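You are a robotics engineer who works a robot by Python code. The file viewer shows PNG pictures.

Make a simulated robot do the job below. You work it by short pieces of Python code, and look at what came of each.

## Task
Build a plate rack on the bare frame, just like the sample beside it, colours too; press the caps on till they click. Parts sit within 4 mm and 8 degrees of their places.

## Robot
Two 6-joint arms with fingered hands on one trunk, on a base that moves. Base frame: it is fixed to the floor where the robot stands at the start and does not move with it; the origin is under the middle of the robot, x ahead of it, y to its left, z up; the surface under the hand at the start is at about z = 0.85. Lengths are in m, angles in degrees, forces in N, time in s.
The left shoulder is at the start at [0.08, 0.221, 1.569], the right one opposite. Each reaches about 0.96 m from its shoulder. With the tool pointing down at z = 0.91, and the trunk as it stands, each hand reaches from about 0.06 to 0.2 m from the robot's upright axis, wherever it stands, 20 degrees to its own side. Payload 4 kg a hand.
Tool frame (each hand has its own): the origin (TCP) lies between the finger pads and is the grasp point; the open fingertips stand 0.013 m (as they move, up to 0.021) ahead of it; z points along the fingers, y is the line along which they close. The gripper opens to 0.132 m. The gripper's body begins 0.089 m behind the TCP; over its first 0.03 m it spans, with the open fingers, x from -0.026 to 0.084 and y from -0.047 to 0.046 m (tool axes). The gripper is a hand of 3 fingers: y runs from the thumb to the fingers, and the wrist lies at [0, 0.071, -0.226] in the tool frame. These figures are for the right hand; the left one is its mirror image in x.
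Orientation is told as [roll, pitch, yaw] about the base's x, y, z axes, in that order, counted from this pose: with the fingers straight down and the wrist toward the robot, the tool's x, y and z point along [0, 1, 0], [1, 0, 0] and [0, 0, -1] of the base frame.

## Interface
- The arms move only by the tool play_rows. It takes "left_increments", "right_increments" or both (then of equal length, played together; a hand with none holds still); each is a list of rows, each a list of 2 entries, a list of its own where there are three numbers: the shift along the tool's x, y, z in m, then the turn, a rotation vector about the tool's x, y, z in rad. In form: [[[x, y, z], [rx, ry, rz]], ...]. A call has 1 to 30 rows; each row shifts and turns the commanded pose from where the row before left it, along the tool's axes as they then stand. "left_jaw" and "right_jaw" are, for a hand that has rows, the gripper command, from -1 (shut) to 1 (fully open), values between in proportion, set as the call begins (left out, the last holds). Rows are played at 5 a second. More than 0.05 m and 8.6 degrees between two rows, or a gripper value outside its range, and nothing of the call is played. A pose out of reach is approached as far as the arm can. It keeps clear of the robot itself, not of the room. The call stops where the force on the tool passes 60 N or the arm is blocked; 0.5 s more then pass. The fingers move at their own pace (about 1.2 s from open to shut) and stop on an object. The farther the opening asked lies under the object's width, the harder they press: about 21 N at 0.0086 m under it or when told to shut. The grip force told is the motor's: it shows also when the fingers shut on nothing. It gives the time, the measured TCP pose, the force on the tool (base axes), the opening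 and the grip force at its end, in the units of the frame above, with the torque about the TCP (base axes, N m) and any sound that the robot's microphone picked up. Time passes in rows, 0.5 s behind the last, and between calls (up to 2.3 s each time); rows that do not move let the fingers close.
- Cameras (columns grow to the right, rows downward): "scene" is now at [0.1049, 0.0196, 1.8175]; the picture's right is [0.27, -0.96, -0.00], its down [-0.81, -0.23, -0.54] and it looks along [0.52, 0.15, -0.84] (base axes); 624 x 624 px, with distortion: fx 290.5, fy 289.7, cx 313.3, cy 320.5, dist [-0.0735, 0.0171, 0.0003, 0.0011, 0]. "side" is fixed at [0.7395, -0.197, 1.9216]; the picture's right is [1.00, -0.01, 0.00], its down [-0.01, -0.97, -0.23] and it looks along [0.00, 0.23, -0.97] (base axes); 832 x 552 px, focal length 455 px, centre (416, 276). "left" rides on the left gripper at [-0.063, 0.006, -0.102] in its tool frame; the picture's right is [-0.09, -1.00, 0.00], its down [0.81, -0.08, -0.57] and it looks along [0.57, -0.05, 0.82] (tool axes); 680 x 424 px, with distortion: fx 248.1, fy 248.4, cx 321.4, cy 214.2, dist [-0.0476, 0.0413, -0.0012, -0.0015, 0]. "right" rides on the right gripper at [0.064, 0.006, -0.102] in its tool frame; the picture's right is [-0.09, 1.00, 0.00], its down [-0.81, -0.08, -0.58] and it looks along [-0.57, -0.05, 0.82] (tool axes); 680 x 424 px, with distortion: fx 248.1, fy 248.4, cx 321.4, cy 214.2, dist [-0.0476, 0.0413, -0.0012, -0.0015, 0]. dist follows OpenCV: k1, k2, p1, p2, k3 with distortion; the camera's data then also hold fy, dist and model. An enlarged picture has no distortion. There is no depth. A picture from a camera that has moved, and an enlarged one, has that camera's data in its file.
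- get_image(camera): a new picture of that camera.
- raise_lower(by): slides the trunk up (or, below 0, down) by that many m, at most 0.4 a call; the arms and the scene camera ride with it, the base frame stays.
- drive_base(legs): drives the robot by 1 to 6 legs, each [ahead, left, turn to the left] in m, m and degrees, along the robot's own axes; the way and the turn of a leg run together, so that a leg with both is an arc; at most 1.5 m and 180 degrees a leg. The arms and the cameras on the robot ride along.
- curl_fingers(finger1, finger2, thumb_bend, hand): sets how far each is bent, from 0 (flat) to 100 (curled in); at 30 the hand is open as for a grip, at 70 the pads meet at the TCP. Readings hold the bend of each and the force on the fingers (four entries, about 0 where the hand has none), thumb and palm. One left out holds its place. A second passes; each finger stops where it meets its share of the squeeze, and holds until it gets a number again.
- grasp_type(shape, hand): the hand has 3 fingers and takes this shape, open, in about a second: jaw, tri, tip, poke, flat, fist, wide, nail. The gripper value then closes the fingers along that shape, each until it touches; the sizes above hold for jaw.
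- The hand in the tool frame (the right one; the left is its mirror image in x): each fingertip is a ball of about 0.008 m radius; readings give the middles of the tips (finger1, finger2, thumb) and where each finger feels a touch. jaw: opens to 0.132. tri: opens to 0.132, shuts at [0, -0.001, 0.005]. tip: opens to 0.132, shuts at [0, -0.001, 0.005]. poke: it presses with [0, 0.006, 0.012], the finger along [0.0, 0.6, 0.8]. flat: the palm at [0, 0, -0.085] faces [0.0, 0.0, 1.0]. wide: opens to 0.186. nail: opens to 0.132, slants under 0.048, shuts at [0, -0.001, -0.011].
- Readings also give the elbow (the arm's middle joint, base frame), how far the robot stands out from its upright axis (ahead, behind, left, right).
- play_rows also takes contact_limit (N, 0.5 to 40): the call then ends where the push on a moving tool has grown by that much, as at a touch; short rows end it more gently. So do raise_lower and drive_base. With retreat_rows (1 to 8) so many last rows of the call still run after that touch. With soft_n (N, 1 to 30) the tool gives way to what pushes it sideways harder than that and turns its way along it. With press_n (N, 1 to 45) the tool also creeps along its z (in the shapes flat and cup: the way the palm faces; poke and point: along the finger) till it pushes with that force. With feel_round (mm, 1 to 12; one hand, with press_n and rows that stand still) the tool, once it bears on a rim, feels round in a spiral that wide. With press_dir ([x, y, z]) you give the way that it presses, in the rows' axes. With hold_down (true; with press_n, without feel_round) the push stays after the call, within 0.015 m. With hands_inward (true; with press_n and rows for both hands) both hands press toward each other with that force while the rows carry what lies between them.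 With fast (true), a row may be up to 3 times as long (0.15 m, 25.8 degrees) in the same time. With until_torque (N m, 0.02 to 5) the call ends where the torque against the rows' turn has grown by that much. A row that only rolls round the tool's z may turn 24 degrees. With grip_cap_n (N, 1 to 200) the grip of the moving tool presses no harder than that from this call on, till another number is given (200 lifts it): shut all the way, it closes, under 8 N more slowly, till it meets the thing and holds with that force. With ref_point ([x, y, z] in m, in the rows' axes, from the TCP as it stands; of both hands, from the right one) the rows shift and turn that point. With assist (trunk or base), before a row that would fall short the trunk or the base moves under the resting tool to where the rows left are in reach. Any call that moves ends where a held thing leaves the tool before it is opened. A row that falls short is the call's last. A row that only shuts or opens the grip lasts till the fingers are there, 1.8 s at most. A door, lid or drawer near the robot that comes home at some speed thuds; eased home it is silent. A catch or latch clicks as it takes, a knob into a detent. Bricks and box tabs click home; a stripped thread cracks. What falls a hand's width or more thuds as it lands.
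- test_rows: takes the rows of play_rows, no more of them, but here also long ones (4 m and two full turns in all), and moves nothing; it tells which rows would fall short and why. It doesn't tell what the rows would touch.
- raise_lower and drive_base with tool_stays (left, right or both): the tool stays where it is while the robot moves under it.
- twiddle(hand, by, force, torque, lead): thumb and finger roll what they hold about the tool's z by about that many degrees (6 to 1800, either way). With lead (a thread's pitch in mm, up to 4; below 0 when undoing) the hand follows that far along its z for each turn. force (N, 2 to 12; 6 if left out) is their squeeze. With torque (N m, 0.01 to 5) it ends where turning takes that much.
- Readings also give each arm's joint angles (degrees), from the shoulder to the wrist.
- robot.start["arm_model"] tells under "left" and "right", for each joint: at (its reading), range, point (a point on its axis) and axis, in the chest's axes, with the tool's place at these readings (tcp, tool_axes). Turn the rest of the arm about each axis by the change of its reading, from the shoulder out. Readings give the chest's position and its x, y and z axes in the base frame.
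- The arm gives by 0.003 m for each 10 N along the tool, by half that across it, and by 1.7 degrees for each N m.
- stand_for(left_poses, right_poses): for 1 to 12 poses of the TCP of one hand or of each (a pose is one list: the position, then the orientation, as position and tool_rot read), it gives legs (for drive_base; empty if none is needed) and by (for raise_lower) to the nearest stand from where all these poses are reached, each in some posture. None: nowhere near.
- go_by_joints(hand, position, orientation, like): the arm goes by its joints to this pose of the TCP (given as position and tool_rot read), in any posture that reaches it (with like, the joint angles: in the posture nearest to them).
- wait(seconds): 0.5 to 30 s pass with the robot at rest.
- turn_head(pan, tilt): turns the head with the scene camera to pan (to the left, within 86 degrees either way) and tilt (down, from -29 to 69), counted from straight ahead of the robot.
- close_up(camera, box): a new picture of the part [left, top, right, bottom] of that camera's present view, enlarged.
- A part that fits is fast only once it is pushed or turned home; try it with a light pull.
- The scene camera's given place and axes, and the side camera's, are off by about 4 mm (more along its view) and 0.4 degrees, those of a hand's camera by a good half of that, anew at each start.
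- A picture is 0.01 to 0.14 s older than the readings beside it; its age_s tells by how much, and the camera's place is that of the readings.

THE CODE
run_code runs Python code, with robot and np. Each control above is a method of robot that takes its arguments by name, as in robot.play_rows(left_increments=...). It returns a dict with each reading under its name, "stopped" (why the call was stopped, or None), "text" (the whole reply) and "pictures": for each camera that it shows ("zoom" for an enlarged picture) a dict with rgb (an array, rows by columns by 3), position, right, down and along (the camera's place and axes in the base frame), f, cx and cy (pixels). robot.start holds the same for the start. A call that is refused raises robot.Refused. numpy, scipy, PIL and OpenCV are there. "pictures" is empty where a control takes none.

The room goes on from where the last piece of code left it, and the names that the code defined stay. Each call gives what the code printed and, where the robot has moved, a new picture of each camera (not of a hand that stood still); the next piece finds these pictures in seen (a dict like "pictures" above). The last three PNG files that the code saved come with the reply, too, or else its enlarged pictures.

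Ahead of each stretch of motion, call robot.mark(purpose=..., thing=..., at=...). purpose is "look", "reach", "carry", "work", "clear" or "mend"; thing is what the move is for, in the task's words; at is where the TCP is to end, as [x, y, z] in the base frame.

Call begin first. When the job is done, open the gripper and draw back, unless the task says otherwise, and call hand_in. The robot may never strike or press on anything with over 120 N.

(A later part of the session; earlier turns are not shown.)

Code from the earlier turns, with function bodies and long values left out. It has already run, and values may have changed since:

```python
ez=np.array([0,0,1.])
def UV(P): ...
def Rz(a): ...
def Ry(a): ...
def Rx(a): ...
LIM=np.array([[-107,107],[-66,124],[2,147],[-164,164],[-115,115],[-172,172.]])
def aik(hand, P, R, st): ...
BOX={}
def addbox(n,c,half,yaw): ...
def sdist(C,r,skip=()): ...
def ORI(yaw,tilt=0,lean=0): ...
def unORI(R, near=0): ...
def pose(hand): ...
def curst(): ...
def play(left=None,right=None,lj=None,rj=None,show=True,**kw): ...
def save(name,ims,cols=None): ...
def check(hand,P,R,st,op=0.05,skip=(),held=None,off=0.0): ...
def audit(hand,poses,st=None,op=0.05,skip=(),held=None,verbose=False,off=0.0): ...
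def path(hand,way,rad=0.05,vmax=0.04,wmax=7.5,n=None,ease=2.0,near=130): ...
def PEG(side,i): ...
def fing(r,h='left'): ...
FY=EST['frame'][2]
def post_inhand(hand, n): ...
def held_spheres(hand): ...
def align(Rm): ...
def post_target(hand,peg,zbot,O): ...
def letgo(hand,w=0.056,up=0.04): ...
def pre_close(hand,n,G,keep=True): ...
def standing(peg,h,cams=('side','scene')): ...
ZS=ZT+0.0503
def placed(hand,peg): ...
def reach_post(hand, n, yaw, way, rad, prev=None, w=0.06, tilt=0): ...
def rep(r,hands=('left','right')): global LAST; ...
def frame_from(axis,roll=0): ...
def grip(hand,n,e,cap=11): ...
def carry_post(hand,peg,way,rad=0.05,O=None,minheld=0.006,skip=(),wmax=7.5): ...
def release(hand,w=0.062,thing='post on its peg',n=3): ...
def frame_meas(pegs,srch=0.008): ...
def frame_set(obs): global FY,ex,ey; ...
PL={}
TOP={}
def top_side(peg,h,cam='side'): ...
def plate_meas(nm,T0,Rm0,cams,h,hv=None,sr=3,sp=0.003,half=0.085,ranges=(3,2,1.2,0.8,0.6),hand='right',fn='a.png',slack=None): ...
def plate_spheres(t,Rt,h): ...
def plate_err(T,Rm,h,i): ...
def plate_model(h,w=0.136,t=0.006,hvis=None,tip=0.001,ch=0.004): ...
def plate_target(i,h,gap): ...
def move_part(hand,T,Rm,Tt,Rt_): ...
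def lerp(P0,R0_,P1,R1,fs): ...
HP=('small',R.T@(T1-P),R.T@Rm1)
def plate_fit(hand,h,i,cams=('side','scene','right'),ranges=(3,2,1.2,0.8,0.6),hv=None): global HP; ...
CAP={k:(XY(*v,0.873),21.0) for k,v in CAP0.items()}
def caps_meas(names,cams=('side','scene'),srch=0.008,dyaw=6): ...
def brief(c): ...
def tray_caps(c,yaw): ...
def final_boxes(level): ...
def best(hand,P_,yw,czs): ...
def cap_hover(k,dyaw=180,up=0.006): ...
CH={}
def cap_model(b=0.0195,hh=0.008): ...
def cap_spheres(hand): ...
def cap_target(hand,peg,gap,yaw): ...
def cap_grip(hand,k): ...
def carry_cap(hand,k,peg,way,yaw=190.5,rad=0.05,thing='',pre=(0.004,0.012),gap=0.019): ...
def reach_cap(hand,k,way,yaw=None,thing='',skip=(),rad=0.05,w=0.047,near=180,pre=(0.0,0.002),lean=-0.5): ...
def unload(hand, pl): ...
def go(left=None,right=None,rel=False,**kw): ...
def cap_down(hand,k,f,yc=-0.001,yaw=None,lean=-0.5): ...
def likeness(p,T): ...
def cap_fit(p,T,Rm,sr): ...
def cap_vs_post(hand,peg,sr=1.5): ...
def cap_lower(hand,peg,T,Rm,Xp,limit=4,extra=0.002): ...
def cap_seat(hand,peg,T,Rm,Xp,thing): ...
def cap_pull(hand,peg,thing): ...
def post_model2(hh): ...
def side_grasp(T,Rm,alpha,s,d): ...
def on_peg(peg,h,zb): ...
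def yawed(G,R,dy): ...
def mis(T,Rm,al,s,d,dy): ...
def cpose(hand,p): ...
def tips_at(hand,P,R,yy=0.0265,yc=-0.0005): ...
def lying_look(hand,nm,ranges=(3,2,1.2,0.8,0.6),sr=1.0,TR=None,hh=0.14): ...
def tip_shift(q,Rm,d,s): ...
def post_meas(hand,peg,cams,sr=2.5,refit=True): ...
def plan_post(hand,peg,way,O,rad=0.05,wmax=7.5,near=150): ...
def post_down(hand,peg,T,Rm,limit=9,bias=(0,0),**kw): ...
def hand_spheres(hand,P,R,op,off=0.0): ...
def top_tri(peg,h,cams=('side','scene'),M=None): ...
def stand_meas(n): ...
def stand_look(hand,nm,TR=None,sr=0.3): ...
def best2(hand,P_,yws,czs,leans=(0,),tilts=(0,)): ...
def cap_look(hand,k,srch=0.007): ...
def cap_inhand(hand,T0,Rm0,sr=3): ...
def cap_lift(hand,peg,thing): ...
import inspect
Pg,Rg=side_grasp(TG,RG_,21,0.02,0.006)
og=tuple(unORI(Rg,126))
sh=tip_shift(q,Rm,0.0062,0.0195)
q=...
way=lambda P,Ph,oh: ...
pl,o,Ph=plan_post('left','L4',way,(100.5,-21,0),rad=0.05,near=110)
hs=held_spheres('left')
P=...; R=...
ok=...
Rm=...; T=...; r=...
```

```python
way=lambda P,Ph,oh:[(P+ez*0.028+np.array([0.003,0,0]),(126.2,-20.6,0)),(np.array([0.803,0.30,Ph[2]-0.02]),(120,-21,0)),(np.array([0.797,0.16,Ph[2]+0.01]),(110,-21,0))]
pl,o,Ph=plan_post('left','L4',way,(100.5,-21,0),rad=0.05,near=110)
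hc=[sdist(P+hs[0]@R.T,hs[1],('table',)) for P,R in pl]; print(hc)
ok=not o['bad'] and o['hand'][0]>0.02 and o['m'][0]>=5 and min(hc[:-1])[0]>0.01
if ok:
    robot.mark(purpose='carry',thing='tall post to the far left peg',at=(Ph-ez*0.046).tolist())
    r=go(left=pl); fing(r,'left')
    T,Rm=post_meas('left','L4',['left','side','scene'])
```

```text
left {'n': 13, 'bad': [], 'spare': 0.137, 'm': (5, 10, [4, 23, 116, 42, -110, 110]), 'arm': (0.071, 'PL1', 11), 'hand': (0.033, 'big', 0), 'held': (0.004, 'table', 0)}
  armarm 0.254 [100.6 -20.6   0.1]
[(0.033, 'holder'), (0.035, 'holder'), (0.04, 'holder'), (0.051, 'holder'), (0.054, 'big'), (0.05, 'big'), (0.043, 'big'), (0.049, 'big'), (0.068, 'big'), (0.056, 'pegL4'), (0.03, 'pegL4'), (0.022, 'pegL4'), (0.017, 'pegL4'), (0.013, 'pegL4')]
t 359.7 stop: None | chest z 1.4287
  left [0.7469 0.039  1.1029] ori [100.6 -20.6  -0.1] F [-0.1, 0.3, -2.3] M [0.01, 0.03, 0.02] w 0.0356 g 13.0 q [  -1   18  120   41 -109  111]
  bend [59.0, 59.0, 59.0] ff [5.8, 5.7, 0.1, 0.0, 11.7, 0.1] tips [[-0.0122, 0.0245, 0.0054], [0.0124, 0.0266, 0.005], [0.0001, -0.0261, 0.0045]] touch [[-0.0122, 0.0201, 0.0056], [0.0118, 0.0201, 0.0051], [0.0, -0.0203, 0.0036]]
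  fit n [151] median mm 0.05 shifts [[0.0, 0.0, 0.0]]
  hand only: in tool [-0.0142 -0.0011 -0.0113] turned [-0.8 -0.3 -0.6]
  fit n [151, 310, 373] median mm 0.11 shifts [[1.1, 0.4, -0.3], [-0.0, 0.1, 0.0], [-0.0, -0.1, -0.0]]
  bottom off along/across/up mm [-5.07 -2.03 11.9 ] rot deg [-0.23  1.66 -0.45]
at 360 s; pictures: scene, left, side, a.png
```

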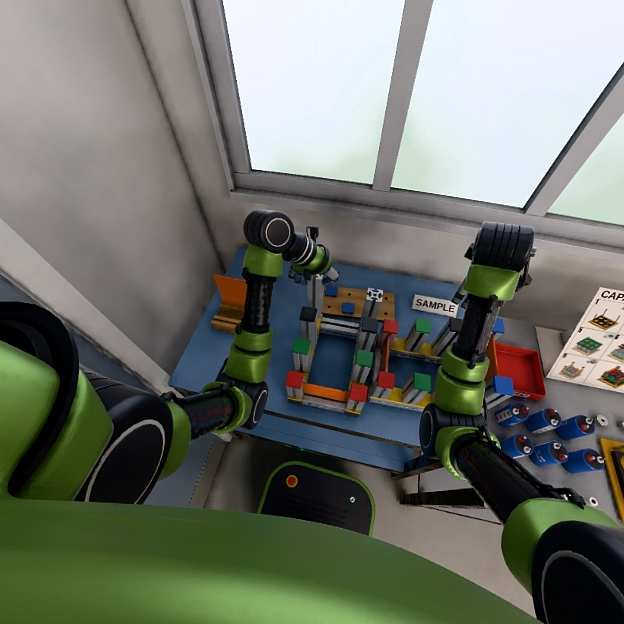

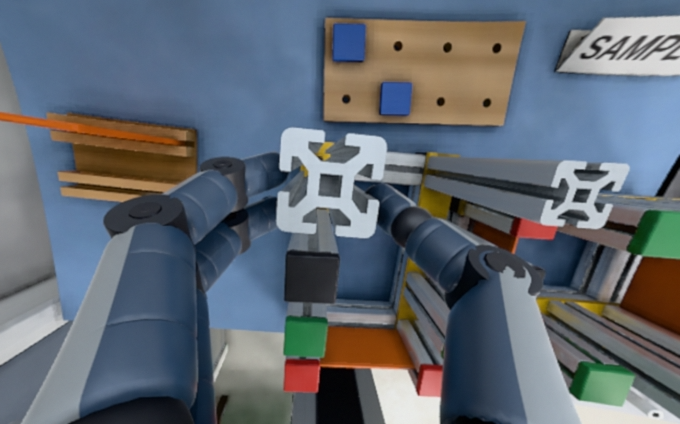

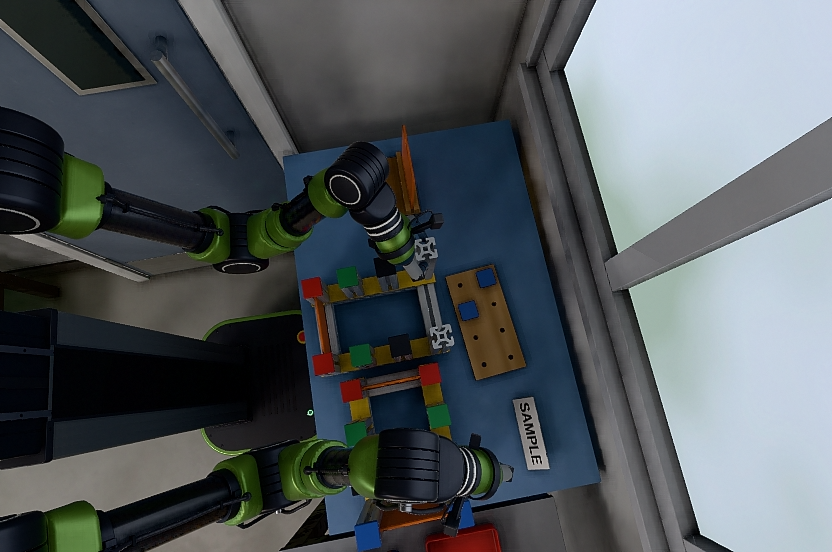

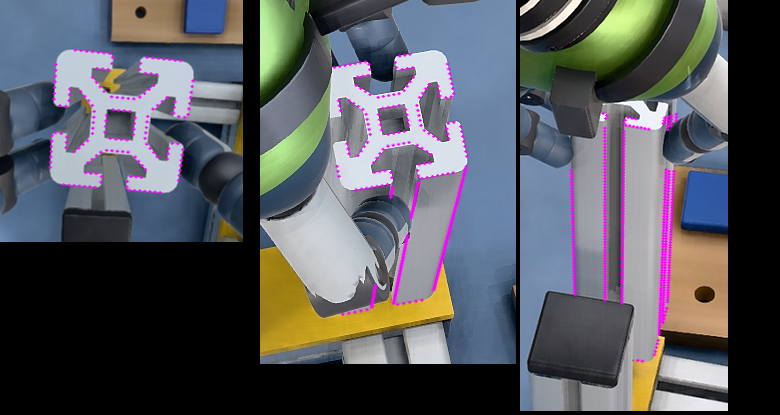

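```python
post_down('left','L4',T,Rm)
```

```text
left {'n': 1, 'bad': [], 'spare': 0.281, 'm': (14, 0, [-1, 13, 117, 39, -101, 104]), 'arm': (0.088, 'PL1', 0), 'hand': (0.033, 'PL3', 0)}
t 363.2 stop: stopped in row 12 (left hand): the force on the tool changed by as much as  | chest z 1.4286
  left [0.7488 0.0402 1.0543] ori [100.9 -22.6  -0.5] F [0.5, 0.3, 1.1] M [0.03, -0.01, -0.01] w 0.0359 g 12.9 q [  -1   12  118   38 -102  104]
  went down 48.4 of 49.7 mm
  bend [59.0, 59.0, 59.0] ff [6.4, 6.9, 0.1, 0.0, 13.0, 0.1] tips [[-0.0122, 0.0245, 0.0054], [0.0124, 0.0266, 0.005], [0.0001, -0.0261, 0.0045]] touch [[-0.0116, 0.0195, 0.0067], [0.0114, 0.0201, 0.005], [0.0009, -0.0199, 0.0043]]
  fit n [152] median mm 0.04 shifts [[-0.0, 0.0, 0.0]]
  hand only: in tool [-0.0144 -0.0009 -0.0117] turned [-0.6 -0.3 -0. ]
  fit n [153, 311, 264] median mm 0.09 shifts [[0.4, 0.3, -1.1], [-0.0, 0.0, 0.0], [0.0, -0.0, -0.0]]
  bottom off along/across/up mm [  0.29   0.65 -36.9 ] rot deg [ 0.02  0.04 -0.01]
at 363 s; pictures: scene, left, side, a.png
```

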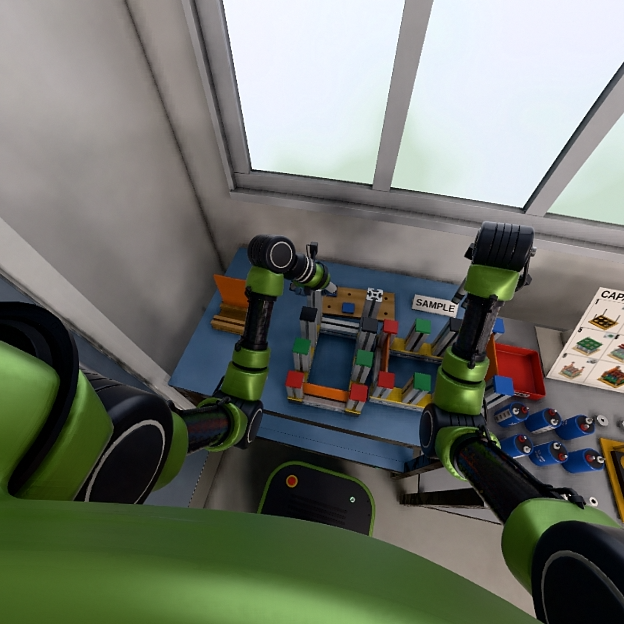

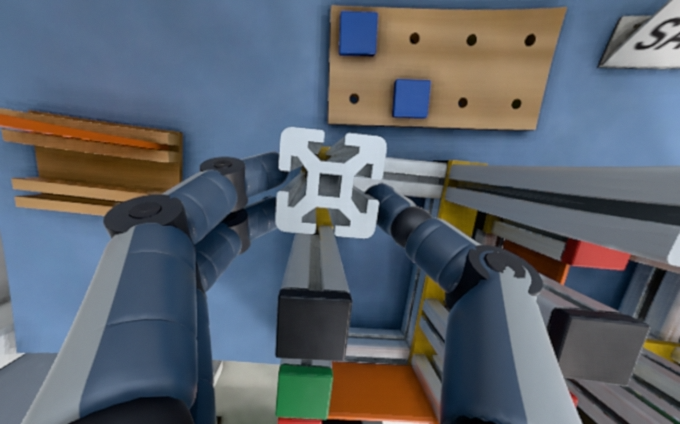

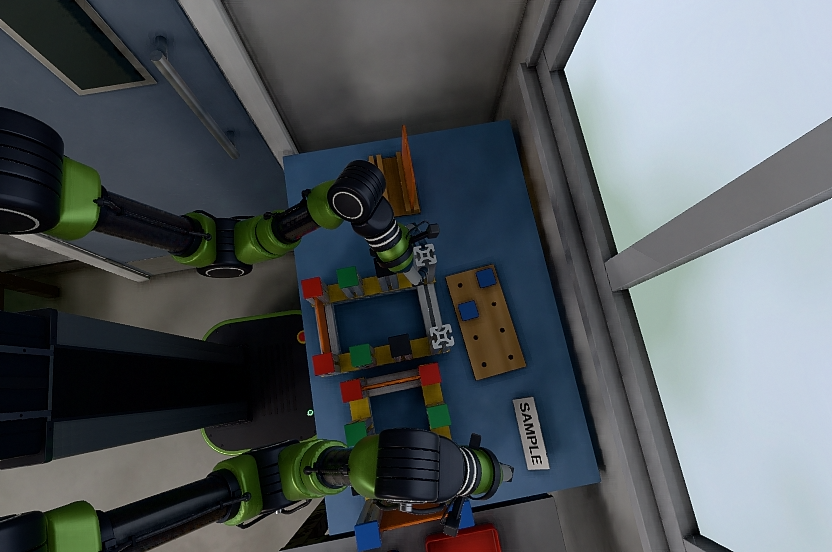

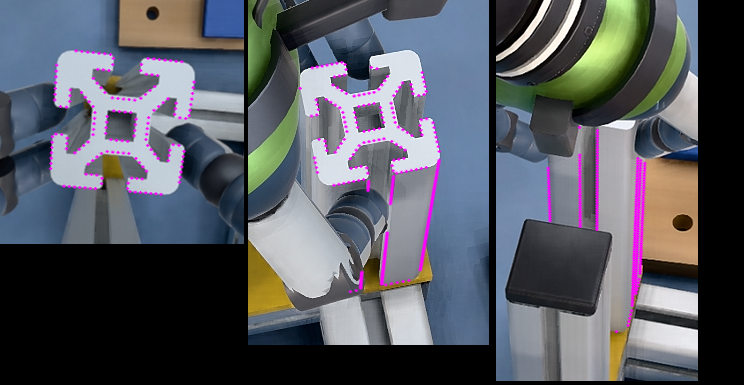

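```python
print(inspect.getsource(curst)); print(curst()); print(PL['big']); 
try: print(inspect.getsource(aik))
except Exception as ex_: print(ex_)
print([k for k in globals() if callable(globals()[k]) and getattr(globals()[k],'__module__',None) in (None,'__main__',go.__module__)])
```

```text
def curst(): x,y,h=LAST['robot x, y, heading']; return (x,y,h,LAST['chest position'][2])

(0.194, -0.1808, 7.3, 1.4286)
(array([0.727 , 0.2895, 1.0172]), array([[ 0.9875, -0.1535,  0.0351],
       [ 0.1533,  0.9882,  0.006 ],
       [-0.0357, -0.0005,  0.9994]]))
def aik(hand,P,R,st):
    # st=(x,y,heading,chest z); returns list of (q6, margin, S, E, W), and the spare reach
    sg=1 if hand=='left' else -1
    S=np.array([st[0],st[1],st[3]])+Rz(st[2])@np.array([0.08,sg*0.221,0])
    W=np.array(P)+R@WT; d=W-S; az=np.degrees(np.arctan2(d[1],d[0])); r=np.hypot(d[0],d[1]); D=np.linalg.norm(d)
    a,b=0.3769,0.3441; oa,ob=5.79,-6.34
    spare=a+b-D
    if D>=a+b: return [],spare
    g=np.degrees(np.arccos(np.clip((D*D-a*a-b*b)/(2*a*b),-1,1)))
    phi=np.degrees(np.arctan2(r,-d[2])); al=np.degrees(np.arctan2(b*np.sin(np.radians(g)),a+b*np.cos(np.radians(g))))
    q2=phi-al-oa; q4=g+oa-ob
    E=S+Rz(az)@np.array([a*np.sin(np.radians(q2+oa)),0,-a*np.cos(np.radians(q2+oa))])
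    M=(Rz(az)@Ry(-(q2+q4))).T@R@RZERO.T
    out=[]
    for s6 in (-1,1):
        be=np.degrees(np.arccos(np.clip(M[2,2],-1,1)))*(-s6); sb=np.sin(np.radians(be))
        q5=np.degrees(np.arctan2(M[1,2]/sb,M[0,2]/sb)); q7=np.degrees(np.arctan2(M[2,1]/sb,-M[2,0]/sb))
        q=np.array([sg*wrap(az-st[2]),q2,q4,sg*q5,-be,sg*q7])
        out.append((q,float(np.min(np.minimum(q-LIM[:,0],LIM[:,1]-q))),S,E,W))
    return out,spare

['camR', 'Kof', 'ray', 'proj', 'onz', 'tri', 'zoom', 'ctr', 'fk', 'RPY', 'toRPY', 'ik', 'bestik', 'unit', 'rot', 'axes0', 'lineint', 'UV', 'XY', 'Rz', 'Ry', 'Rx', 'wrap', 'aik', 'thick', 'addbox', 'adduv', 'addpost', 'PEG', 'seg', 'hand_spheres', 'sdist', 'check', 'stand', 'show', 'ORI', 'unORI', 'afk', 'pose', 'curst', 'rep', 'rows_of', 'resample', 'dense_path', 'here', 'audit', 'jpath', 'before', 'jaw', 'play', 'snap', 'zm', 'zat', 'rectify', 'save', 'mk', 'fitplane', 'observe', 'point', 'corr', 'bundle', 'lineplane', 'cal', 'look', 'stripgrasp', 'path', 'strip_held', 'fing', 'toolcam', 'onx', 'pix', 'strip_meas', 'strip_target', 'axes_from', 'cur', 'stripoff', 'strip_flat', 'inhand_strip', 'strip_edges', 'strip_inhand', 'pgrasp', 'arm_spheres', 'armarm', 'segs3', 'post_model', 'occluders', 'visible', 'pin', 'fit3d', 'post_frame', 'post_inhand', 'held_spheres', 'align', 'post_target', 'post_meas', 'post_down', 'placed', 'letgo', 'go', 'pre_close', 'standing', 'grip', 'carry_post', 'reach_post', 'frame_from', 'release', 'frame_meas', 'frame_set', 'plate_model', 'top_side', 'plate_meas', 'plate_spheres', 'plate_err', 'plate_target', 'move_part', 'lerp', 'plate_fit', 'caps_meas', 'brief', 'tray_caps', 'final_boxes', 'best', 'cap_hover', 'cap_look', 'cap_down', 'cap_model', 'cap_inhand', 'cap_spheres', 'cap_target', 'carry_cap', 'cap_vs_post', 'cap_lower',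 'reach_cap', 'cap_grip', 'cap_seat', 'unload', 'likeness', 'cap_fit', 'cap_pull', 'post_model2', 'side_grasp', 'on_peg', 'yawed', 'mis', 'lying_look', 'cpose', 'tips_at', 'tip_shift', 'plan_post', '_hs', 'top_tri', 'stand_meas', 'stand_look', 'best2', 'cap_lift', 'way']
at 363 s; pictures: none, as the robot has not moved
```

```python
top_side('L4',0.17); top_side('R4',0.17)
Tb,Rb=PL['big']; st0=curst()
def plate_grasp(T,Rm,flip,tilt,s=0.02,dy=0.0):
    # closing direction along the plate normal
    R=ORI(189 if flip else 9,tilt,0); y=Rm[:,0]*np.sign(R[:,1]@Rm[:,0]); z=R[:,2]-y*(R[:,2]@y); z/=np.linalg.norm(z); R=np.c_[np.cross(y,z),y,z]
    return T-Rm[:,2]*s+Rm[:,1]*dy-z*0.0045,R
res=[]
for hand in ('left','right'):
  for flip in (0,1):
    for tilt in range(-45,46,5):
      for cz in (1.43,1.47,1.50,1.54,1.585):
        st=st0[:3]+(cz,); P,R=plate_grasp(Tb,Rb,flip,tilt); t=R.T@(Tb-P); Rt=R.T@Rb
        ps=[(P,R),(P+ez*0.05,R)]
        for gap in (0.01,-0.08,-0.17):
            Tt,Rt_=plate_target(4,0.16,gap); R2=Rt_@Rt.T; ps.append((Tt-R2@t,R2))
        cs=[check(hand,p_,r_,st,0.02,('big',)) for p_,r_ in ps]
        if all(c['ok'] for c in cs): res.append((hand,flip,tilt,cz,[c['m'] for c in cs],min(c['spare'] for c in cs),min(c['arm'] for c in cs),min(c['hand'] for c in cs)))
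for x in res: print(x)
```

```text
L4 side off along/across [0.4 0.8] yaw -0.00 score 6.09
R4 side off along/across [-0.02  0.55] yaw 0.17 score 6.17
('left', 1, -30, 1.585, [2, 6, 1, 10, 20], 0.096, (0.123, 'PL4'), (0.023, 'PR4'))
('left', 1, -25, 1.585, [5, 8, 2, 10, 19], 0.109, (0.134, 'PR4'), (0.026, 'PR4'))
('left', 1, -20, 1.585, [7, 9, 3, 10, 18], 0.121, (0.141, 'PR4'), (0.029, 'PR4'))
('left', 1, -15, 1.54, [10, 11, 1, 7, 14], 0.156, (0.147, 'PR4'), (0.032, 'PR4'))
('left', 1, -15, 1.585, [10, 10, 4, 11, 18], 0.133, (0.147, 'PR4'), (0.032, 'PR4'))
('left', 1, -10, 1.5, [11, 11, 1, 6, 11], 0.18, (0.122, 'PL1'), (0.035, 'PR4'))
('left', 1, -10, 1.54, [11, 11, 3, 8, 14], 0.159, (0.152, 'PR4'), (0.035, 'PR4'))
('left', 1, -10, 1.585, [12, 11, 6, 11, 17], 0.132, (0.152, 'PR4'), (0.035, 'PR4'))
('left', 1, -5, 1.47, [11, 10, 2, 6, 10], 0.191, (0.095, 'PL1'), (0.037, 'PR4'))
('left', 1, -5, 1.5, [12, 11, 3, 7, 12], 0.176, (0.121, 'PL1'), (0.037, 'PR4'))
('left', 1, -5, 1.54, [12, 11, 5, 9, 14], 0.155, (0.148, 'handle'), (0.037, 'PR4'))
('left', 1, -5, 1.585, [14, 12, 7, 12, 17], 0.129, (0.15, 'handle'), (0.037, 'PR4'))
('left', 1, 0, 1.43, [9, 8, 2, 6, 10], 0.202, (0.06, 'PL1'), (0.038, 'PL4'))
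('left', 1, 0, 1.47, [11, 9, 5, 8, 11], 0.185, (0.095, 'PL1'), (0.038, 'PL4'))
('left', 1, 0, 1.5, [12, 10, 6, 9, 12], 0.171, (0.12, 'PL1'), (0.038, 'PL4'))
('left', 1, 0, 1.54, [13, 11, 7, 10, 14], 0.15, (0.141, 'handle'), (0.038, 'PL4'))
('left', 1, 0, 1.585, [15, 13, 9, 12, 16], 0.125, (0.143, 'handle'), (0.038, 'PL4'))
('left', 1, 5, 1.43, [9, 6, 2, 9, 11], 0.195, (0.061, 'PL1'), (0.036, 'PL4'))
('left', 1, 5, 1.47, [10, 8, 7, 10, 12], 0.178, (0.094, 'PL1'), (0.036, 'PL4'))
('left', 1, 5, 1.5, [12, 9, 8, 10, 13], 0.164, (0.119, 'PL1'), (0.036, 'PL4'))
('left', 1, 5, 1.54, [14, 11, 9, 11, 14], 0.144, (0.133, 'handle'), (0.036, 'PL4'))
('left', 1, 5, 1.585, [16, 14, 10, 12, 15], 0.118, (0.136, 'handle'), (0.036, 'PL4'))
('left', 1, 10, 1.43, [8, 5, 3, 11, 12], 0.187, (0.06, 'PL1'), (0.033, 'PL4'))
('left', 1, 10, 1.47, [10, 7, 8, 12, 13], 0.17, (0.093, 'PL1'), (0.033, 'PL4'))
('left', 1, 10, 1.5, [12, 9, 11, 12, 13], 0.156, (0.119, 'PL1'), (0.033, 'PL4'))
('left', 1, 10, 1.54, [14, 11, 11, 12, 13], 0.136, (0.126, 'handle'), (0.033, 'PL4'))
('left', 1, 10, 1.585, [18, 14, 12, 13, 14], 0.111, (0.128, 'handle'), (0.033, 'PL4'))
('left', 1, 15, 1.43, [7, 4, 4, 13, 13], 0.177, (0.059, 'PL1'), (0.03, 'PL4'))
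('left', 1, 15, 1.47, [10, 6, 9, 13, 13], 0.161, (0.092, 'PL1'), (0.03, 'PL4'))
('left', 1, 15, 1.5, [12, 8, 13, 13, 13], 0.147, (0.115, 'handle'), (0.03, 'PL4'))
('left', 1, 15, 1.54, [15, 11, 13, 13, 13], 0.127, (0.118, 'handle'), (0.03, 'PL4'))
('left', 1, 15, 1.585, [19, 15, 13, 13, 13], 0.101, (0.12, 'handle'), (0.03, 'PL4'))
('left', 1, 20, 1.43, [6, 2, 6, 16, 14], 0.167, (0.059, 'PL1'), (0.028, 'PL4'))
('left', 1, 20, 1.47, [9, 5, 11, 15, 13], 0.15, (0.093, 'PL1'), (0.028, 'PL4'))
('left', 1, 20, 1.5, [12, 8, 15, 14, 13], 0.136, (0.108, 'handle'), (0.028, 'PL4'))
('left', 1, 20, 1.54, [15, 11, 15, 14, 12], 0.116, (0.111, 'handle'), (0.028, 'PL4'))
('left', 1, 20, 1.585, [20, 15, 15, 13, 11], 0.091, (0.112, 'handle'), (0.028, 'PL4'))
('left', 1, 25, 1.43, [6, 1, 8, 18, 15], 0.156, (0.06, 'PL1'), (0.025, 'PL4'))
('left', 1, 25, 1.47, [9, 5, 13, 16, 13], 0.139, (0.095, 'PL1'), (0.025, 'PL4'))
('left', 1, 25, 1.5, [12, 7, 17, 15, 12], 0.125, (0.101, 'handle'), (0.025, 'PL4'))
('left', 1, 25, 1.54, [16, 11, 17, 14, 11], 0.104, (0.103, 'handle'), (0.025, 'PL4'))
('left', 1, 25, 1.585, [21, 16, 16, 13, 9], 0.079, (0.103, 'handle'), (0.025, 'PL4'))
('left', 1, 30, 1.43, [5, 0, 10, 19, 15], 0.144, (0.063, 'PL1'), (0.02, 'PL4'))
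('left', 1, 30, 1.47, [9, 4, 16, 18, 13], 0.127, (0.092, 'handle'), (0.02, 'PL4'))
('left', 1, 30, 1.5, [12, 7, 20, 16, 12], 0.113, (0.094, 'handle'), (0.02, 'PL4'))
('left', 1, 30, 1.54, [17, 11, 18, 14, 10], 0.092, (0.096, 'handle'), (0.02, 'PL4'))
('left', 1, 30, 1.585, [23, 16, 16, 12, 7], 0.066, (0.095, 'handle'), (0.02, 'PL4'))
('left', 1, 35, 1.47, [9, 4, 18, 18, 13], 0.114, (0.085, 'lwall'), (0.013, 'PL4'))
('left', 1, 35, 1.5, [13, 7, 22, 17, 11], 0.1, (0.085, 'lwall'), (0.013, 'PL4'))
('left', 1, 35, 1.54, [18, 11, 20, 14, 8], 0.079, (0.085, 'lwall'), (0.013, 'PL4'))
('left', 1, 35, 1.585, [24, 17, 17, 11, 4], 0.053, (0.085, 'lwall'), (0.013, 'PL4'))
('left', 1, 40, 1.47, [9, 4, 22, 19, 12], 0.101, (0.069, 'lwall'), (0.009, 'PL4'))
('left', 1, 40, 1.5, [13, 7, 23, 17, 10], 0.086, (0.069, 'lwall'), (0.009, 'PL4'))
('left', 1, 40, 1.54, [19, 12, 20, 14, 6], 0.065, (0.069, 'lwall'), (0.009, 'PL4'))
('left', 1, 40, 1.585, [26, 18, 17, 10, 1], 0.039, (0.069, 'lwall'), (0.009, 'PL4'))
('left', 1, 45, 1.47, [10, 3, 25, 19, 11], 0.087, (0.055, 'lwall'), (0.008, 'PL4'))
('left', 1, 45, 1.5, [14, 7, 24, 17, 8], 0.072, (0.055, 'lwall'), (0.008, 'PL4'))
('left', 1, 45, 1.54, [20, 13, 21, 13, 3], 0.05, (0.055, 'lwall'), (0.008, 'PL4'))
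('right', 1, -45, 1.43, [43, 52, 26, 28, 22], 0.029, (0.064, 's2'), (0.007, 'PR4'))
('right', 1, -45, 1.47, [31, 45, 31, 26, 19], 0.012, (0.067, 'PL4'), (0.007, 'PR4'))
('right', 1, -40, 1.43, [40, 49, 22, 27, 23], 0.024, (0.069, 's1'), (0.008, 'PR4'))
('right', 1, -40, 1.47, [28, 42, 27, 25, 20], 0.009, (0.086, 'PL4'), (0.008, 'PR4'))
('right', 1, -35, 1.43, [35, 45, 19, 26, 23], 0.018, (0.073, 's1'), (0.012, 'PR4'))
('right', 1, -35, 1.47, [20, 38, 24, 25, 21], 0.003, (0.099, 's2'), (0.012, 'PR4'))
('right', 1, -30, 1.43, [29, 40, 16, 25, 23], 0.009, (0.074, 's1'), (0.019, 'PR4'))
at 363 s; pictures: 1077_zoom.png, 1078_zoom.png
```

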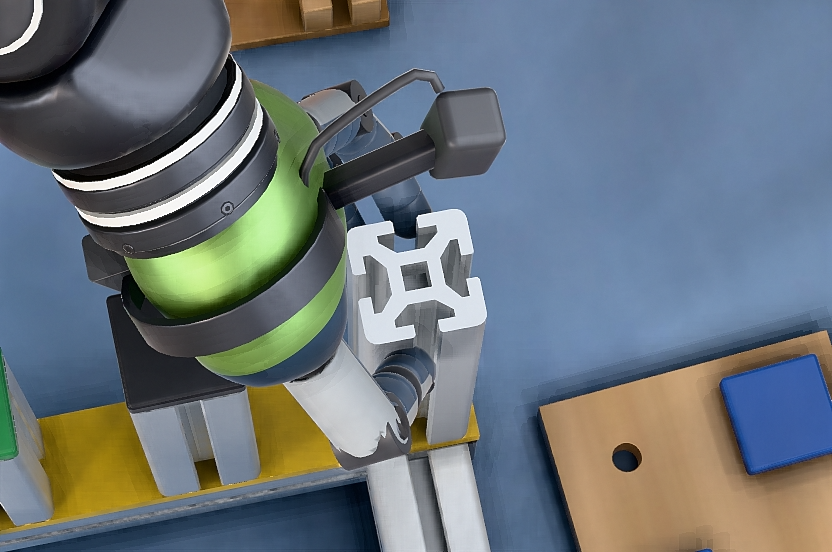

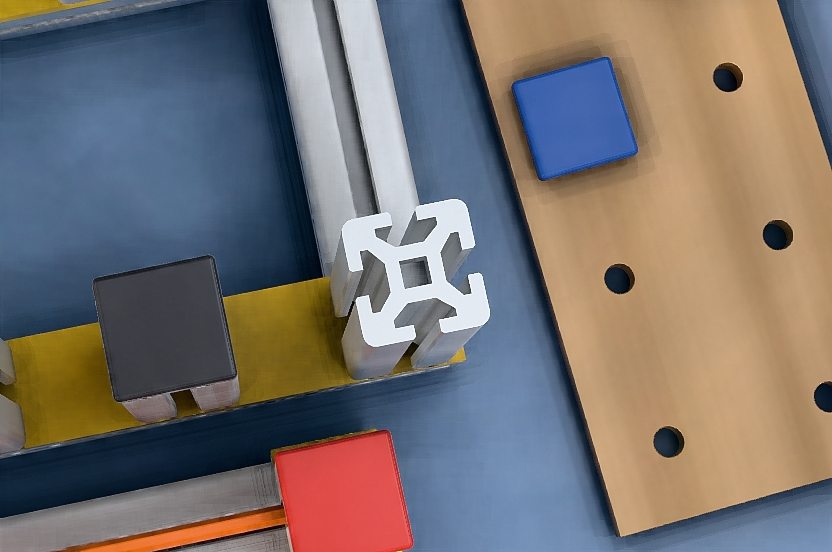

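```python
import copy
print('small plate in hand',HP[0],np.round(HP[1],4),'normal in tool',np.round(HP[2][:,0],3),'up in tool',np.round(HP[2][:,2],3))
print(CH if 'CH' in globals() else None)
BS=copy.deepcopy(BOX)
BOX.pop('big'); addbox('PPbig',(PEG('L',4)+PEG('R',4))/2+ez*(ZS+0.08),[0.003,0.068,0.08],FY)
for k in ('bN','bF'):
  X,yw=CAP[k]
  for hand in ('left','right'):
    for cz in (1.38,1.43,1.46,1.48,1.50,1.53):
      st=st0[:3]+(cz,); out=[]
      for dy in (0,90,180,270):
        for lean in (-3,-0.5,3):
          for tl in (-3,0,3):
            R=ORI(yw+dy,tl,lean); cs=[check(hand,X+ez*z_,R,st,0.047,('cap'+k,'tray')) for z_ in (0.005,0.04)]
            if all(c['ok'] for c in cs): out.append((min(min(c['arm'][0],c['hand'][0]) for c in cs),dy,tl,lean,min(c['m'] for c in cs),min(c['spare'] for c in cs),min(c['arm'] for c in cs),min(c['hand'] for c in cs)))
      out.sort(reverse=True)
      if out: print(k,hand,cz,out[0], [o for o in out if o[2]==0 and o[3]==-0.5][:1])
for peg in ('L4','R4'):
  for hand in ('left','right'):
    for cz in (1.43,1.46,1.48,1.50,1.53):
      st=st0[:3]+(cz,); out=[]
      for dy in (0,90,180,270):
        R=ORI(FY+dy,0,0); cs=[check(hand,TOP[peg][0]+ez*z_,R,st,0.047,('P'+peg,)) for z_ in (0.012,0.04)]
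        if all(c['ok'] for c in cs): out.append((dy,[c['m'] for c in cs],min(c['spare'] for c in cs),min(c['arm'] for c in cs),min(c['hand'] for c in cs)))
      if out: print(peg,hand,cz,out)
BOX.clear(); BOX.update(BS)
```

```text
small plate in hand small [ 0.0198  0.0003 -0.0206] normal in tool [ 0.005 -0.997 -0.071] up in tool [-0.351  0.065 -0.934]
{'right': (array([0.0018, 0.0004, 0.0043]), array([[-0.0174, -0.9996, -0.0237],
       [-0.9997,  0.0169,  0.0183],
       [-0.0179,  0.024 , -0.9996]]))}
bN left 1.38 (0.003, 270, -3, -0.5, 6, 0.003, (0.017, 'PR4'), (0.003, 'PPbig')) [(-0.003, 270, 0, -0.5, 5, 0.013, (0.007, 'PR4'), (-0.003, 'PPbig'))]
bN left 1.43 (0.008, 90, 3, -3, 32, 0.029, (0.008, 'PL4'), (0.012, 'table')) [(-0.003, 90, 0, -0.5, 33, 0.04, (-0.003, 'PL4'), (0.013, 'table'))]
bN left 1.46 (0.012, 90, 3, -3, 33, 0.014, (0.013, 'PL4'), (0.012, 'table')) [(0.003, 90, 0, -0.5, 37, 0.025, (0.003, 'PL4'), (0.013, 'table'))]
bN left 1.48 (0.013, 90, 3, -0.5, 24, 0.005, (0.015, 'PL4'), (0.013, 'table')) [(0.007, 90, 0, -0.5, 34, 0.015, (0.007, 'PL4'), (0.013, 'table'))]
bN left 1.5 (0.013, 90, 0, -0.5, 22, 0.004, (0.013, 'PL4'), (0.013, 'table')) [(0.013, 90, 0, -0.5, 22, 0.004, (0.013, 'PL4'), (0.013, 'table'))]
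bN left 1.53 (-0.0, 180, 3, -3, 26, 0.016, (-0.0, 'PPbig'), (0.012, 'table')) [(-0.006, 180, 0, -0.5, 29, 0.018, (-0.006, 'PPbig'), (0.007, 'PPbig'))]
bN right 1.38 (0.012, 270, -3, -3, 27, 0.008, (0.013, 'PR4'), (0.012, 'table')) [(0.004, 270, 0, -0.5, 29, 0.02, (0.004, 'PR4'), (0.013, 'table'))]
bN right 1.43 (0.008, 270, 3, -3, 28, 0.009, (0.008, 'PR4'), (0.012, 'table')) [(-0.006, 180, 0, -0.5, 14, 0.042, (-0.006, 'PPbig'), (0.007, 'PPbig'))]
bN right 1.46 (-0.0, 180, 3, -3, 16, 0.017, (-0.0, 'PPbig'), (0.012, 'table')) [(-0.006, 180, 0, -0.5, 16, 0.027, (-0.006, 'PPbig'), (0.007, 'PPbig'))]
bN right 1.48 (-0.0, 180, 3, -3, 18, 0.007, (-0.0, 'PPbig'), (0.012, 'table')) [(-0.006, 180, 0, -0.5, 17, 0.017, (-0.006, 'PPbig'), (0.007, 'PPbig'))]
bN right 1.5 (-0.006, 180, 0, -0.5, 19, 0.006, (-0.006, 'PPbig'), (0.007, 'PPbig')) [(-0.006, 180, 0, -0.5, 19, 0.006, (-0.006, 'PPbig'), (0.007, 'PPbig'))]
bF left 1.38 (0.013, 90, 3, -0.5, 28, 0.008, (0.028, 'PL4'), (0.013, 'table')) [(0.013, 90, 0, -0.5, 28, 0.019, (0.016, 'PL4'), (0.013, 'table'))]
bF left 1.43 (0.013, 90, -3, -0.5, 28, 0.008, (0.026, 'PL4'), (0.013, 'table')) [(-0.004, 180, 0, -0.5, 13, 0.043, (-0.004, 'PL4'), (0.013, 'table'))]
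bF left 1.46 (0.011, 180, -3, -3, 16, 0.018, (0.011, 'PL4'), (0.012, 'table')) [(0.001, 180, 0, -0.5, 15, 0.028, (0.001, 'PL4'), (0.013, 'table'))]
bF left 1.48 (0.012, 180, 0, -3, 15, 0.011, (0.013, 'PL4'), (0.012, 'table')) [(0.006, 180, 0, -0.5, 16, 0.017, (0.006, 'PL4'), (0.013, 'table'))]
bF left 1.5 (0.013, 180, -3, -0.5, 20, 0.003, (0.015, 'PL4'), (0.013, 'table')) [(0.011, 180, 0, -0.5, 18, 0.006, (0.011, 'PL4'), (0.013, 'table'))]
bF right 1.38 (0.007, 180, -3, 3, 20, 0.003, (0.007, 'PL4'), (0.011, 'table')) []
L4 left 1.43 [(180, [1, 1], 0.262, (0.059, 'PL1'), (0.025, 'PPbig'))]
L4 left 1.46 [(180, [2, 1], 0.253, (0.085, 'PL1'), (0.025, 'PPbig'))]
L4 left 1.48 [(180, [2, 2], 0.246, (0.103, 'PL1'), (0.025, 'PPbig'))]
L4 left 1.5 [(90, [5, 2], 0.183, (0.129, 'PL1'), (0.009, 'PPbig')), (180, [3, 2], 0.239, (0.121, 'PL1'), (0.025, 'PPbig'))]
L4 left 1.53 [(90, [8, 5], 0.171, (0.154, 'PL1'), (0.009, 'PPbig')), (180, [3, 3], 0.226, (0.149, 'PL1'), (0.025, 'PPbig'))]
L4 right 1.43 [(180, [22, 21], 0.138, (0.103, 'PR1'), (0.025, 'PPbig')), (270, [18, 15], 0.116, (0.106, 's1'), (0.011, 'PPbig'))]
L4 right 1.46 [(180, [24, 23], 0.131, (0.126, 'PR1'), (0.025, 'PPbig')), (270, [21, 18], 0.109, (0.126, 's1'), (0.011, 'PPbig'))]
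L4 right 1.48 [(180, [25, 24], 0.126, (0.142, 'PR1'), (0.025, 'PPbig')), (270, [23, 20], 0.104, (0.14, 's1'), (0.011, 'PPbig'))]
L4 right 1.5 [(180, [26, 25], 0.12, (0.158, 'PR1'), (0.025, 'PPbig')), (270, [26, 22], 0.098, (0.155, 's1'), (0.011, 'PPbig'))]
L4 right 1.53 [(180, [28, 26], 0.11, (0.184, 'PR1'), (0.025, 'PPbig')), (270, [29, 26], 0.088, (0.179, 's1'), (0.011, 'PPbig'))]
R4 left 1.43 [(90, [9, 7], 0.171, (0.075, 'PL1'), (0.011, 'PPbig')), (180, [15, 14], 0.203, (0.068, 'PL1'), (0.025, 'PPbig'))]
R4 left 1.46 [(90, [12, 10], 0.164, (0.097, 'PL1'), (0.011, 'PPbig')), (180, [17, 16], 0.196, (0.092, 'PL1'), (0.025, 'PPbig'))]
R4 left 1.48 [(90, [15, 12], 0.158, (0.113, 'PL1'), (0.011, 'PPbig')), (180, [18, 16], 0.189, (0.109, 'PL1'), (0.025, 'PPbig'))]
R4 left 1.5 [(90, [17, 14], 0.152, (0.13, 'PL1'), (0.011, 'PPbig')), (180, [19, 17], 0.183, (0.126, 'PL1'), (0.025, 'PPbig'))]
R4 left 1.53 [(90, [20, 17], 0.141, (0.155, 'PL1'), (0.011, 'PPbig')), (180, [20, 19], 0.171, (0.152, 'PL1'), (0.025, 'PPbig'))]
R4 right 1.43 [(180, [8, 7], 0.216, (0.077, 's1'), (0.025, 'PPbig')), (270, [5, 2], 0.169, (0.064, 's2'), (0.009, 'PPbig'))]
R4 right 1.46 [(180, [9, 8], 0.208, (0.1, 's1'), (0.025, 'PPbig')), (270, [8, 5], 0.162, (0.083, 's2'), (0.009, 'PPbig'))]
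R4 right 1.48 [(180, [10, 9], 0.201, (0.116, 's1'), (0.025, 'PPbig')), (270, [10, 7], 0.156, (0.097, 's2'), (0.009, 'PPbig'))]
R4 right 1.5 [(180, [11, 10], 0.194, (0.132, 's2'), (0.025, 'PPbig')), (270, [12, 9], 0.15, (0.111, 's2'), (0.009, 'PPbig'))]
R4 right 1.53 [(180, [12, 11], 0.183, (0.152, 's2'), (0.025, 'PPbig')), (270, [15, 12], 0.139, (0.134, 's2'), (0.009, 'PPbig'))]
at 363 s; pictures: none, as the robot has not moved
```

```python
Tb,Rb=plate_meas('big',*PL['big'],['side','scene'],0.16,hv=0.12); print(Tb,np.round(Rb,4),UV(Tb))
yb=np.degrees(np.arctan2(Rb[1,0],Rb[0,0])); print(yb)
def pg(T,yaw,tilt,lean,s=0.02,Rm=None):
    R=Rz(yaw)@Ry(-lean)@Rz(-yaw)@ORI(yaw+180,tilt,0)
    return T-(Rm[:,2] if Rm is not None else ez)*s-R[:,2]*0.0045,R
for lean in (3,-3):
    P,R=pg(Tb,yb,10,lean,Rm=Rb); print(lean,np.round(unORI(R,180),1),'normal in tool',np.round(R.T@Rz(yb)[:,0],3))
```

```text
fit n [242, 137] median mm 0.04 shifts [[-0.0, -0.0, -0.0], [0.0, 0.0, 0.0]]
[0.7272 0.2901 1.0196] [[ 0.9872 -0.1555  0.0344]
 [ 0.1554  0.9878  0.0049]
 [-0.0348  0.0005  0.9994]] [0.7633 0.1741 1.0196]
8.944043390820125
3 [188.4  10.    3. ] normal in tool [-0.009 -0.999  0.052]
-3 [189.5  10.   -3. ] normal in tool [ 0.009 -0.999 -0.052]
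at 363 s; pictures: a.png
```

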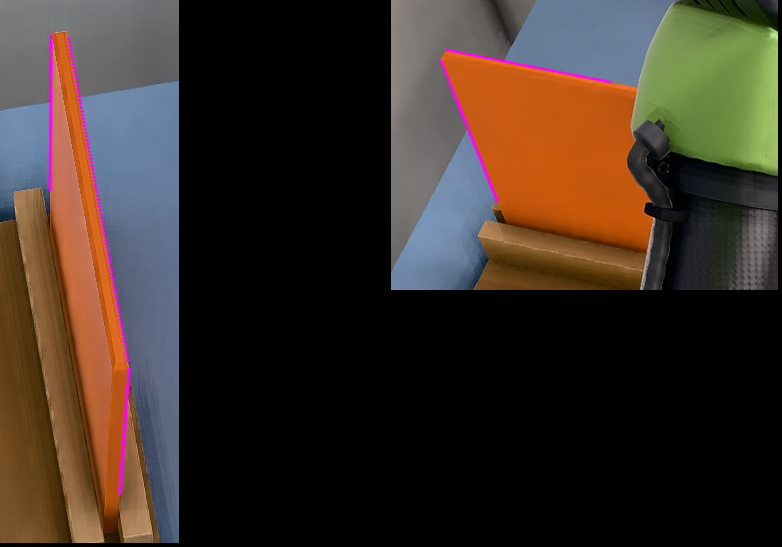

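```python
Tb,Rb=PL['big']
P0,R0=pose('left')
for cz in (1.48,1.49,1.50):
  for tilt in (10,15,20):
    st=st0[:3]+(cz,); P,R=pg(Tb,yb,tilt,-3,Rm=Rb); t=R.T@(Tb-P); Rt=R.T@Rz(yb)
    ps=[(P+ez*0.05,R),(P,R)]
    for gap in (0.02,0.01,-0.08,-0.17):
        Tt,Rt_=plate_target(4,0.16,gap); R2=Rt_@Rt.T; ps.append((Tt-R2@t,R2))
    ps.insert(2,((ps[0][0]+ps[2][0])/2+ez*0.04,R))
    cs=[check('left',p_,r_,st,0.02,('big',)) for p_,r_ in ps]
    print(cz,tilt,[c['m'] for c in cs],cs[0]['q'],cs[3]['q'],cs[-1]['q'],min(c['arm'] for c in cs),min(c['hand'] for c in cs))
print(LIM)
```

```text
1.48 10 [0, 6, -23, -34, -33, -27, -17] [12, 37, 70, -45, -115, -112] [-19, 53, 73, -55, -149, -105] [-19, 42, 60, -35, -132, -79] (0.125, 'sill') (0.011, 'PL4')
1.48 15 [1, 7, -21, -33, -32, -26, -16] [12, 34, 76, -44, -114, -110] [-20, 51, 78, -58, -148, -104] [-20, 39, 66, -37, -131, -78] (0.134, 'PL2') (0.012, 'PL4')
1.48 20 [3, 8, -20, -31, -30, -24, -15] [12, 31, 82, -44, -112, -108] [-21, 49, 82, -59, -146, -103] [-21, 36, 72, -39, -130, -77] (0.128, 'PL2') (0.012, 'PL4')
1.49 10 [1, 7, -22, -33, -33, -26, -16] [12, 37, 68, -44, -114, -110] [-19, 52, 72, -54, -148, -104] [-19, 42, 59, -34, -131, -78] (0.125, 'sill') (0.011, 'PL4')
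1.49 15 [2, 8, -21, -32, -31, -25, -15] [12, 34, 75, -44, -113, -109] [-20, 50, 77, -56, -147, -103] [-20, 39, 65, -36, -130, -77] (0.143, 'PR4') (0.012, 'PL4')
1.49 20 [4, 10, -19, -30, -30, -23, -14] [12, 31, 81, -43, -111, -107] [-21, 48, 82, -58, -145, -102] [-21, 36, 71, -38, -129, -76] (0.137, 'PL2') (0.012, 'PL4')
1.5 10 [2, 8, -21, -33, -32, -25, -15] [12, 37, 67, -44, -113, -109] [-19, 51, 72, -53, -148, -102] [-19, 42, 57, -33, -130, -77] (0.125, 'sill') (0.011, 'PL4')
1.5 15 [3, 9, -20, -31, -31, -24, -14] [12, 34, 74, -44, -112, -108] [-20, 49, 77, -55, -146, -101] [-20, 39, 64, -36, -129, -76] (0.145, 'PR4') (0.012, 'PL4')
1.5 20 [5, 11, -18, -30, -29, -22, -13] [12, 30, 80, -43, -110, -106] [-21, 47, 82, -57, -145, -100] [-21, 36, 69, -38, -128, -74] (0.145, 'PL2') (0.012, 'PL4')
[[-107.  107.]
 [ -66.  124.]
 [   2.  147.]
 [-164.  164.]
 [-115.  115.]
 [-172.  172.]]
at 363 s; pictures: none, as the robot has not moved
```

```python
import types
users={}
for k,f in list(globals().items()):
    if isinstance(f,types.FunctionType):
        for n in f.__code__.co_names:
            if n in globals() and not callable(globals()[n]) and not isinstance(globals()[n],types.ModuleType): users.setdefault(n,[]).append(k)
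print({k:len(v) for k,v in users.items()}); print(users.get('R0'),users.get('P0'))
```

```text
{'T': 33, 'robot': 16, 'Z': 2, 'AM': 3, 'R0': 4, 'x': 7, 'eu': 2, 'ev': 2, 'ez': 35, 'WT': 3, 'RZERO': 2, 'LIM': 1, 'BOX': 9, 'TH': 3, 'EST': 12, 'UB': 1, 'VB': 1, 'LAST': 8, 'r_': 5, 'st1': 1, 'VIEWS': 1, 'PIXOFF': 2, 'OBS': 2, 'PH': 11, 'CAMS': 1, 'M_POST': 8, 'M_HOLE': 3, 'M_PEG': 2, 'ZT': 2, 'FY': 13, 'ex': 11, 'CUR': 1, 'ZP': 7, 'ey': 10, 'HELD': 9, 'ZS': 4, 'TOP': 7, 'HP': 1, 'CAP': 4, 'M_CAP': 3, 'BOX0': 1, 'y': 2, 'h': 2, 'CH': 5, 'POSTH': 2, 'LY': 2, 'MNT': 1, 'TIPN': 1, 'SHAPE': 1}
['RPY', 'toRPY', 'ORI', 'unORI'] None
at 363 s; pictures: none, as the robot has not moved
```

```python
R0=np.array([[0.,1,0],[1,0,0],[0,0,-1]])
print(np.round(unORI(pose('left')[1],130),1),np.round(unORI(pose('right')[1],130),1), brief(check('left',*pose('left'),curst())))
for lean in (3,-3):
    P,R=pg(Tb,yb,10,lean,Rm=Rb); print(lean,np.round(unORI(R,180),1),'normal in tool',np.round(R.T@Rz(yb)[:,0],3))
for lean in (3,-3):
 for cz in (1.48,1.49,1.50):
  for tilt in (10,15,20):
    st=st0[:3]+(cz,); P,R=pg(Tb,yb,tilt,lean,Rm=Rb); t=R.T@(Tb-P); Rt=R.T@Rz(yb)
    ps=[(P+ez*0.05,R),(P,R)]
    for gap in (0.02,0.01,-0.08,-0.17):
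        Tt,Rt_=plate_target(4,0.16,gap); R2=Rt_@Rt.T; ps.append((Tt-R2@t,R2))
    ps.insert(2,((ps[0][0]+ps[2][0])/2+ez*0.04,R))
    cs=[check('left',p_,r_,st,0.02,('big',)) for p_,r_ in ps]
    print(lean,cz,tilt,[c['m'] for c in cs],cs[0]['q'],cs[3]['q'],cs[-1]['q'],min(c['arm'] for c in cs),min(c['hand'] for c in cs))
```

```text
[100.9 -22.6  -0.5] [165.    0.4   7.7] (14, 0.281, [-1, 13, 117, 38, -101, 104], (0.088, 'PL1'), (0.004, 'PL4'))
3 [188.4  10.    3. ] normal in tool [-0.009 -0.999  0.052]
-3 [189.5  10.   -3. ] normal in tool [ 0.009 -0.999 -0.052]
3 1.48 10 [9, 12, -3, 10, 10, 12, 13] [27, 19, 100, 25, -82, 163] [-15, 32, 117, -5, -105, -162] [-15, 14, 106, -5, -77, -159] (0.101, 'PL1') (0.034, 'PL4')
3 1.48 15 [9, 13, -1, 12, 13, 13, 13] [29, 20, 98, 30, -83, 163] [-13, 31, 118, 0, -103, -159] [-13, 13, 107, 0, -75, -159] (0.102, 'PL1') (0.031, 'PL4')
3 1.48 20 [8, 13, 0, 13, 15, 14, 13] [31, 21, 95, 34, -83, 164] [-10, 30, 118, 6, -102, -156] [-10, 12, 107, 6, -73, -159] (0.103, 'PL1') (0.029, 'PL4')
3 1.49 10 [10, 13, -4, 10, 11, 12, 13] [27, 18, 99, 25, -80, 162] [-15, 31, 116, -5, -103, -162] [-15, 13, 105, -5, -75, -159] (0.11, 'PL1') (0.034, 'PL4')
3 1.49 15 [9, 13, -2, 13, 13, 13, 13] [29, 19, 97, 30, -81, 163] [-13, 30, 117, 0, -102, -159] [-13, 12, 106, 0, -73, -159] (0.111, 'PL1') (0.031, 'PL4')
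3 1.49 20 [9, 14, 0, 15, 16, 14, 13] [31, 21, 94, 35, -82, 163] [-10, 29, 118, 6, -100, -156] [-10, 11, 106, 6, -71, -159] (0.11, 'handle') (0.029, 'PL4')
3 1.5 10 [10, 14, -4, 11, 11, 12, 13] [27, 18, 98, 25, -79, 162] [-15, 30, 116, -5, -102, -161] [-15, 13, 104, -5, -73, -159] (0.119, 'PL1') (0.034, 'PL4')
3 1.5 15 [10, 14, -2, 13, 13, 13, 13] [29, 19, 96, 30, -80, 162] [-13, 29, 117, 0, -101, -159] [-13, 12, 105, 0, -72, -159] (0.118, 'handle') (0.031, 'PL4')
3 1.5 20 [10, 15, -1, 16, 15, 14, 13] [31, 20, 93, 35, -81, 162] [-10, 27, 118, 6, -99, -156] [-10, 11, 105, 6, -70, -159] (0.111, 'handle') (0.029, 'PL4')
-3 1.48 10 [7, 10, -3, 6, 7, 12, 13] [26, 22, 96, 22, -86, 165] [-14, 35, 112, -3, -109, -161] [-14, 18, 102, -3, -82, -159] (0.102, 'PL1') (0.033, 'PL4')
-3 1.48 15 [7, 10, 0, 7, 8, 14, 13] [28, 23, 94, 26, -87, 165] [-12, 34, 113, 2, -108, -158] [-12, 16, 103, 2, -80, -159] (0.102, 'PL1') (0.03, 'PL4')
-3 1.48 20 [6, 10, 2, 9, 10, 15, 14] [30, 24, 91, 31, -87, 166] [-10, 33, 114, 7, -106, -155] [-10, 15, 104, 7, -78, -158] (0.102, 'PL1') (0.028, 'PL4')
-3 1.49 10 [8, 11, -3, 7, 8, 12, 13] [26, 22, 95, 22, -85, 164] [-14, 34, 112, -3, -108, -161] [-14, 17, 102, -3, -80, -159] (0.111, 'PL1') (0.033, 'PL4')
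-3 1.49 15 [7, 11, -1, 8, 10, 14, 13] [28, 23, 93, 26, -86, 165] [-12, 33, 113, 2, -107, -158] [-12, 16, 102, 2, -79, -159] (0.11, 'PL1') (0.03, 'PL4')
-3 1.49 20 [7, 10, 1, 10, 12, 15, 13] [30, 24, 90, 31, -86, 165] [-10, 32, 114, 7, -105, -155] [-10, 15, 103, 7, -77, -159] (0.107, 'handle') (0.028, 'PL4')
-3 1.5 10 [8, 11, -3, 8, 10, 12, 13] [26, 21, 94, 22, -84, 164] [-14, 33, 112, -3, -107, -161] [-14, 16, 101, -3, -79, -159] (0.119, 'PL1') (0.033, 'PL4')
-3 1.5 15 [8, 11, -1, 10, 11, 14, 13] [28, 22, 92, 26, -84, 164] [-12, 32, 113, 2, -105, -158] [-12, 15, 101, 2, -77, -159] (0.115, 'handle') (0.03, 'PL4')
-3 1.5 20 [7, 11, 1, 12, 13, 15, 13] [30, 23, 89, 31, -85, 165] [-10, 31, 114, 7, -103, -155] [-10, 14, 102, 7, -75, -159] (0.108, 'handle') (0.028, 'PL4')
at 363 s; pictures: none, as the robot has not moved
```

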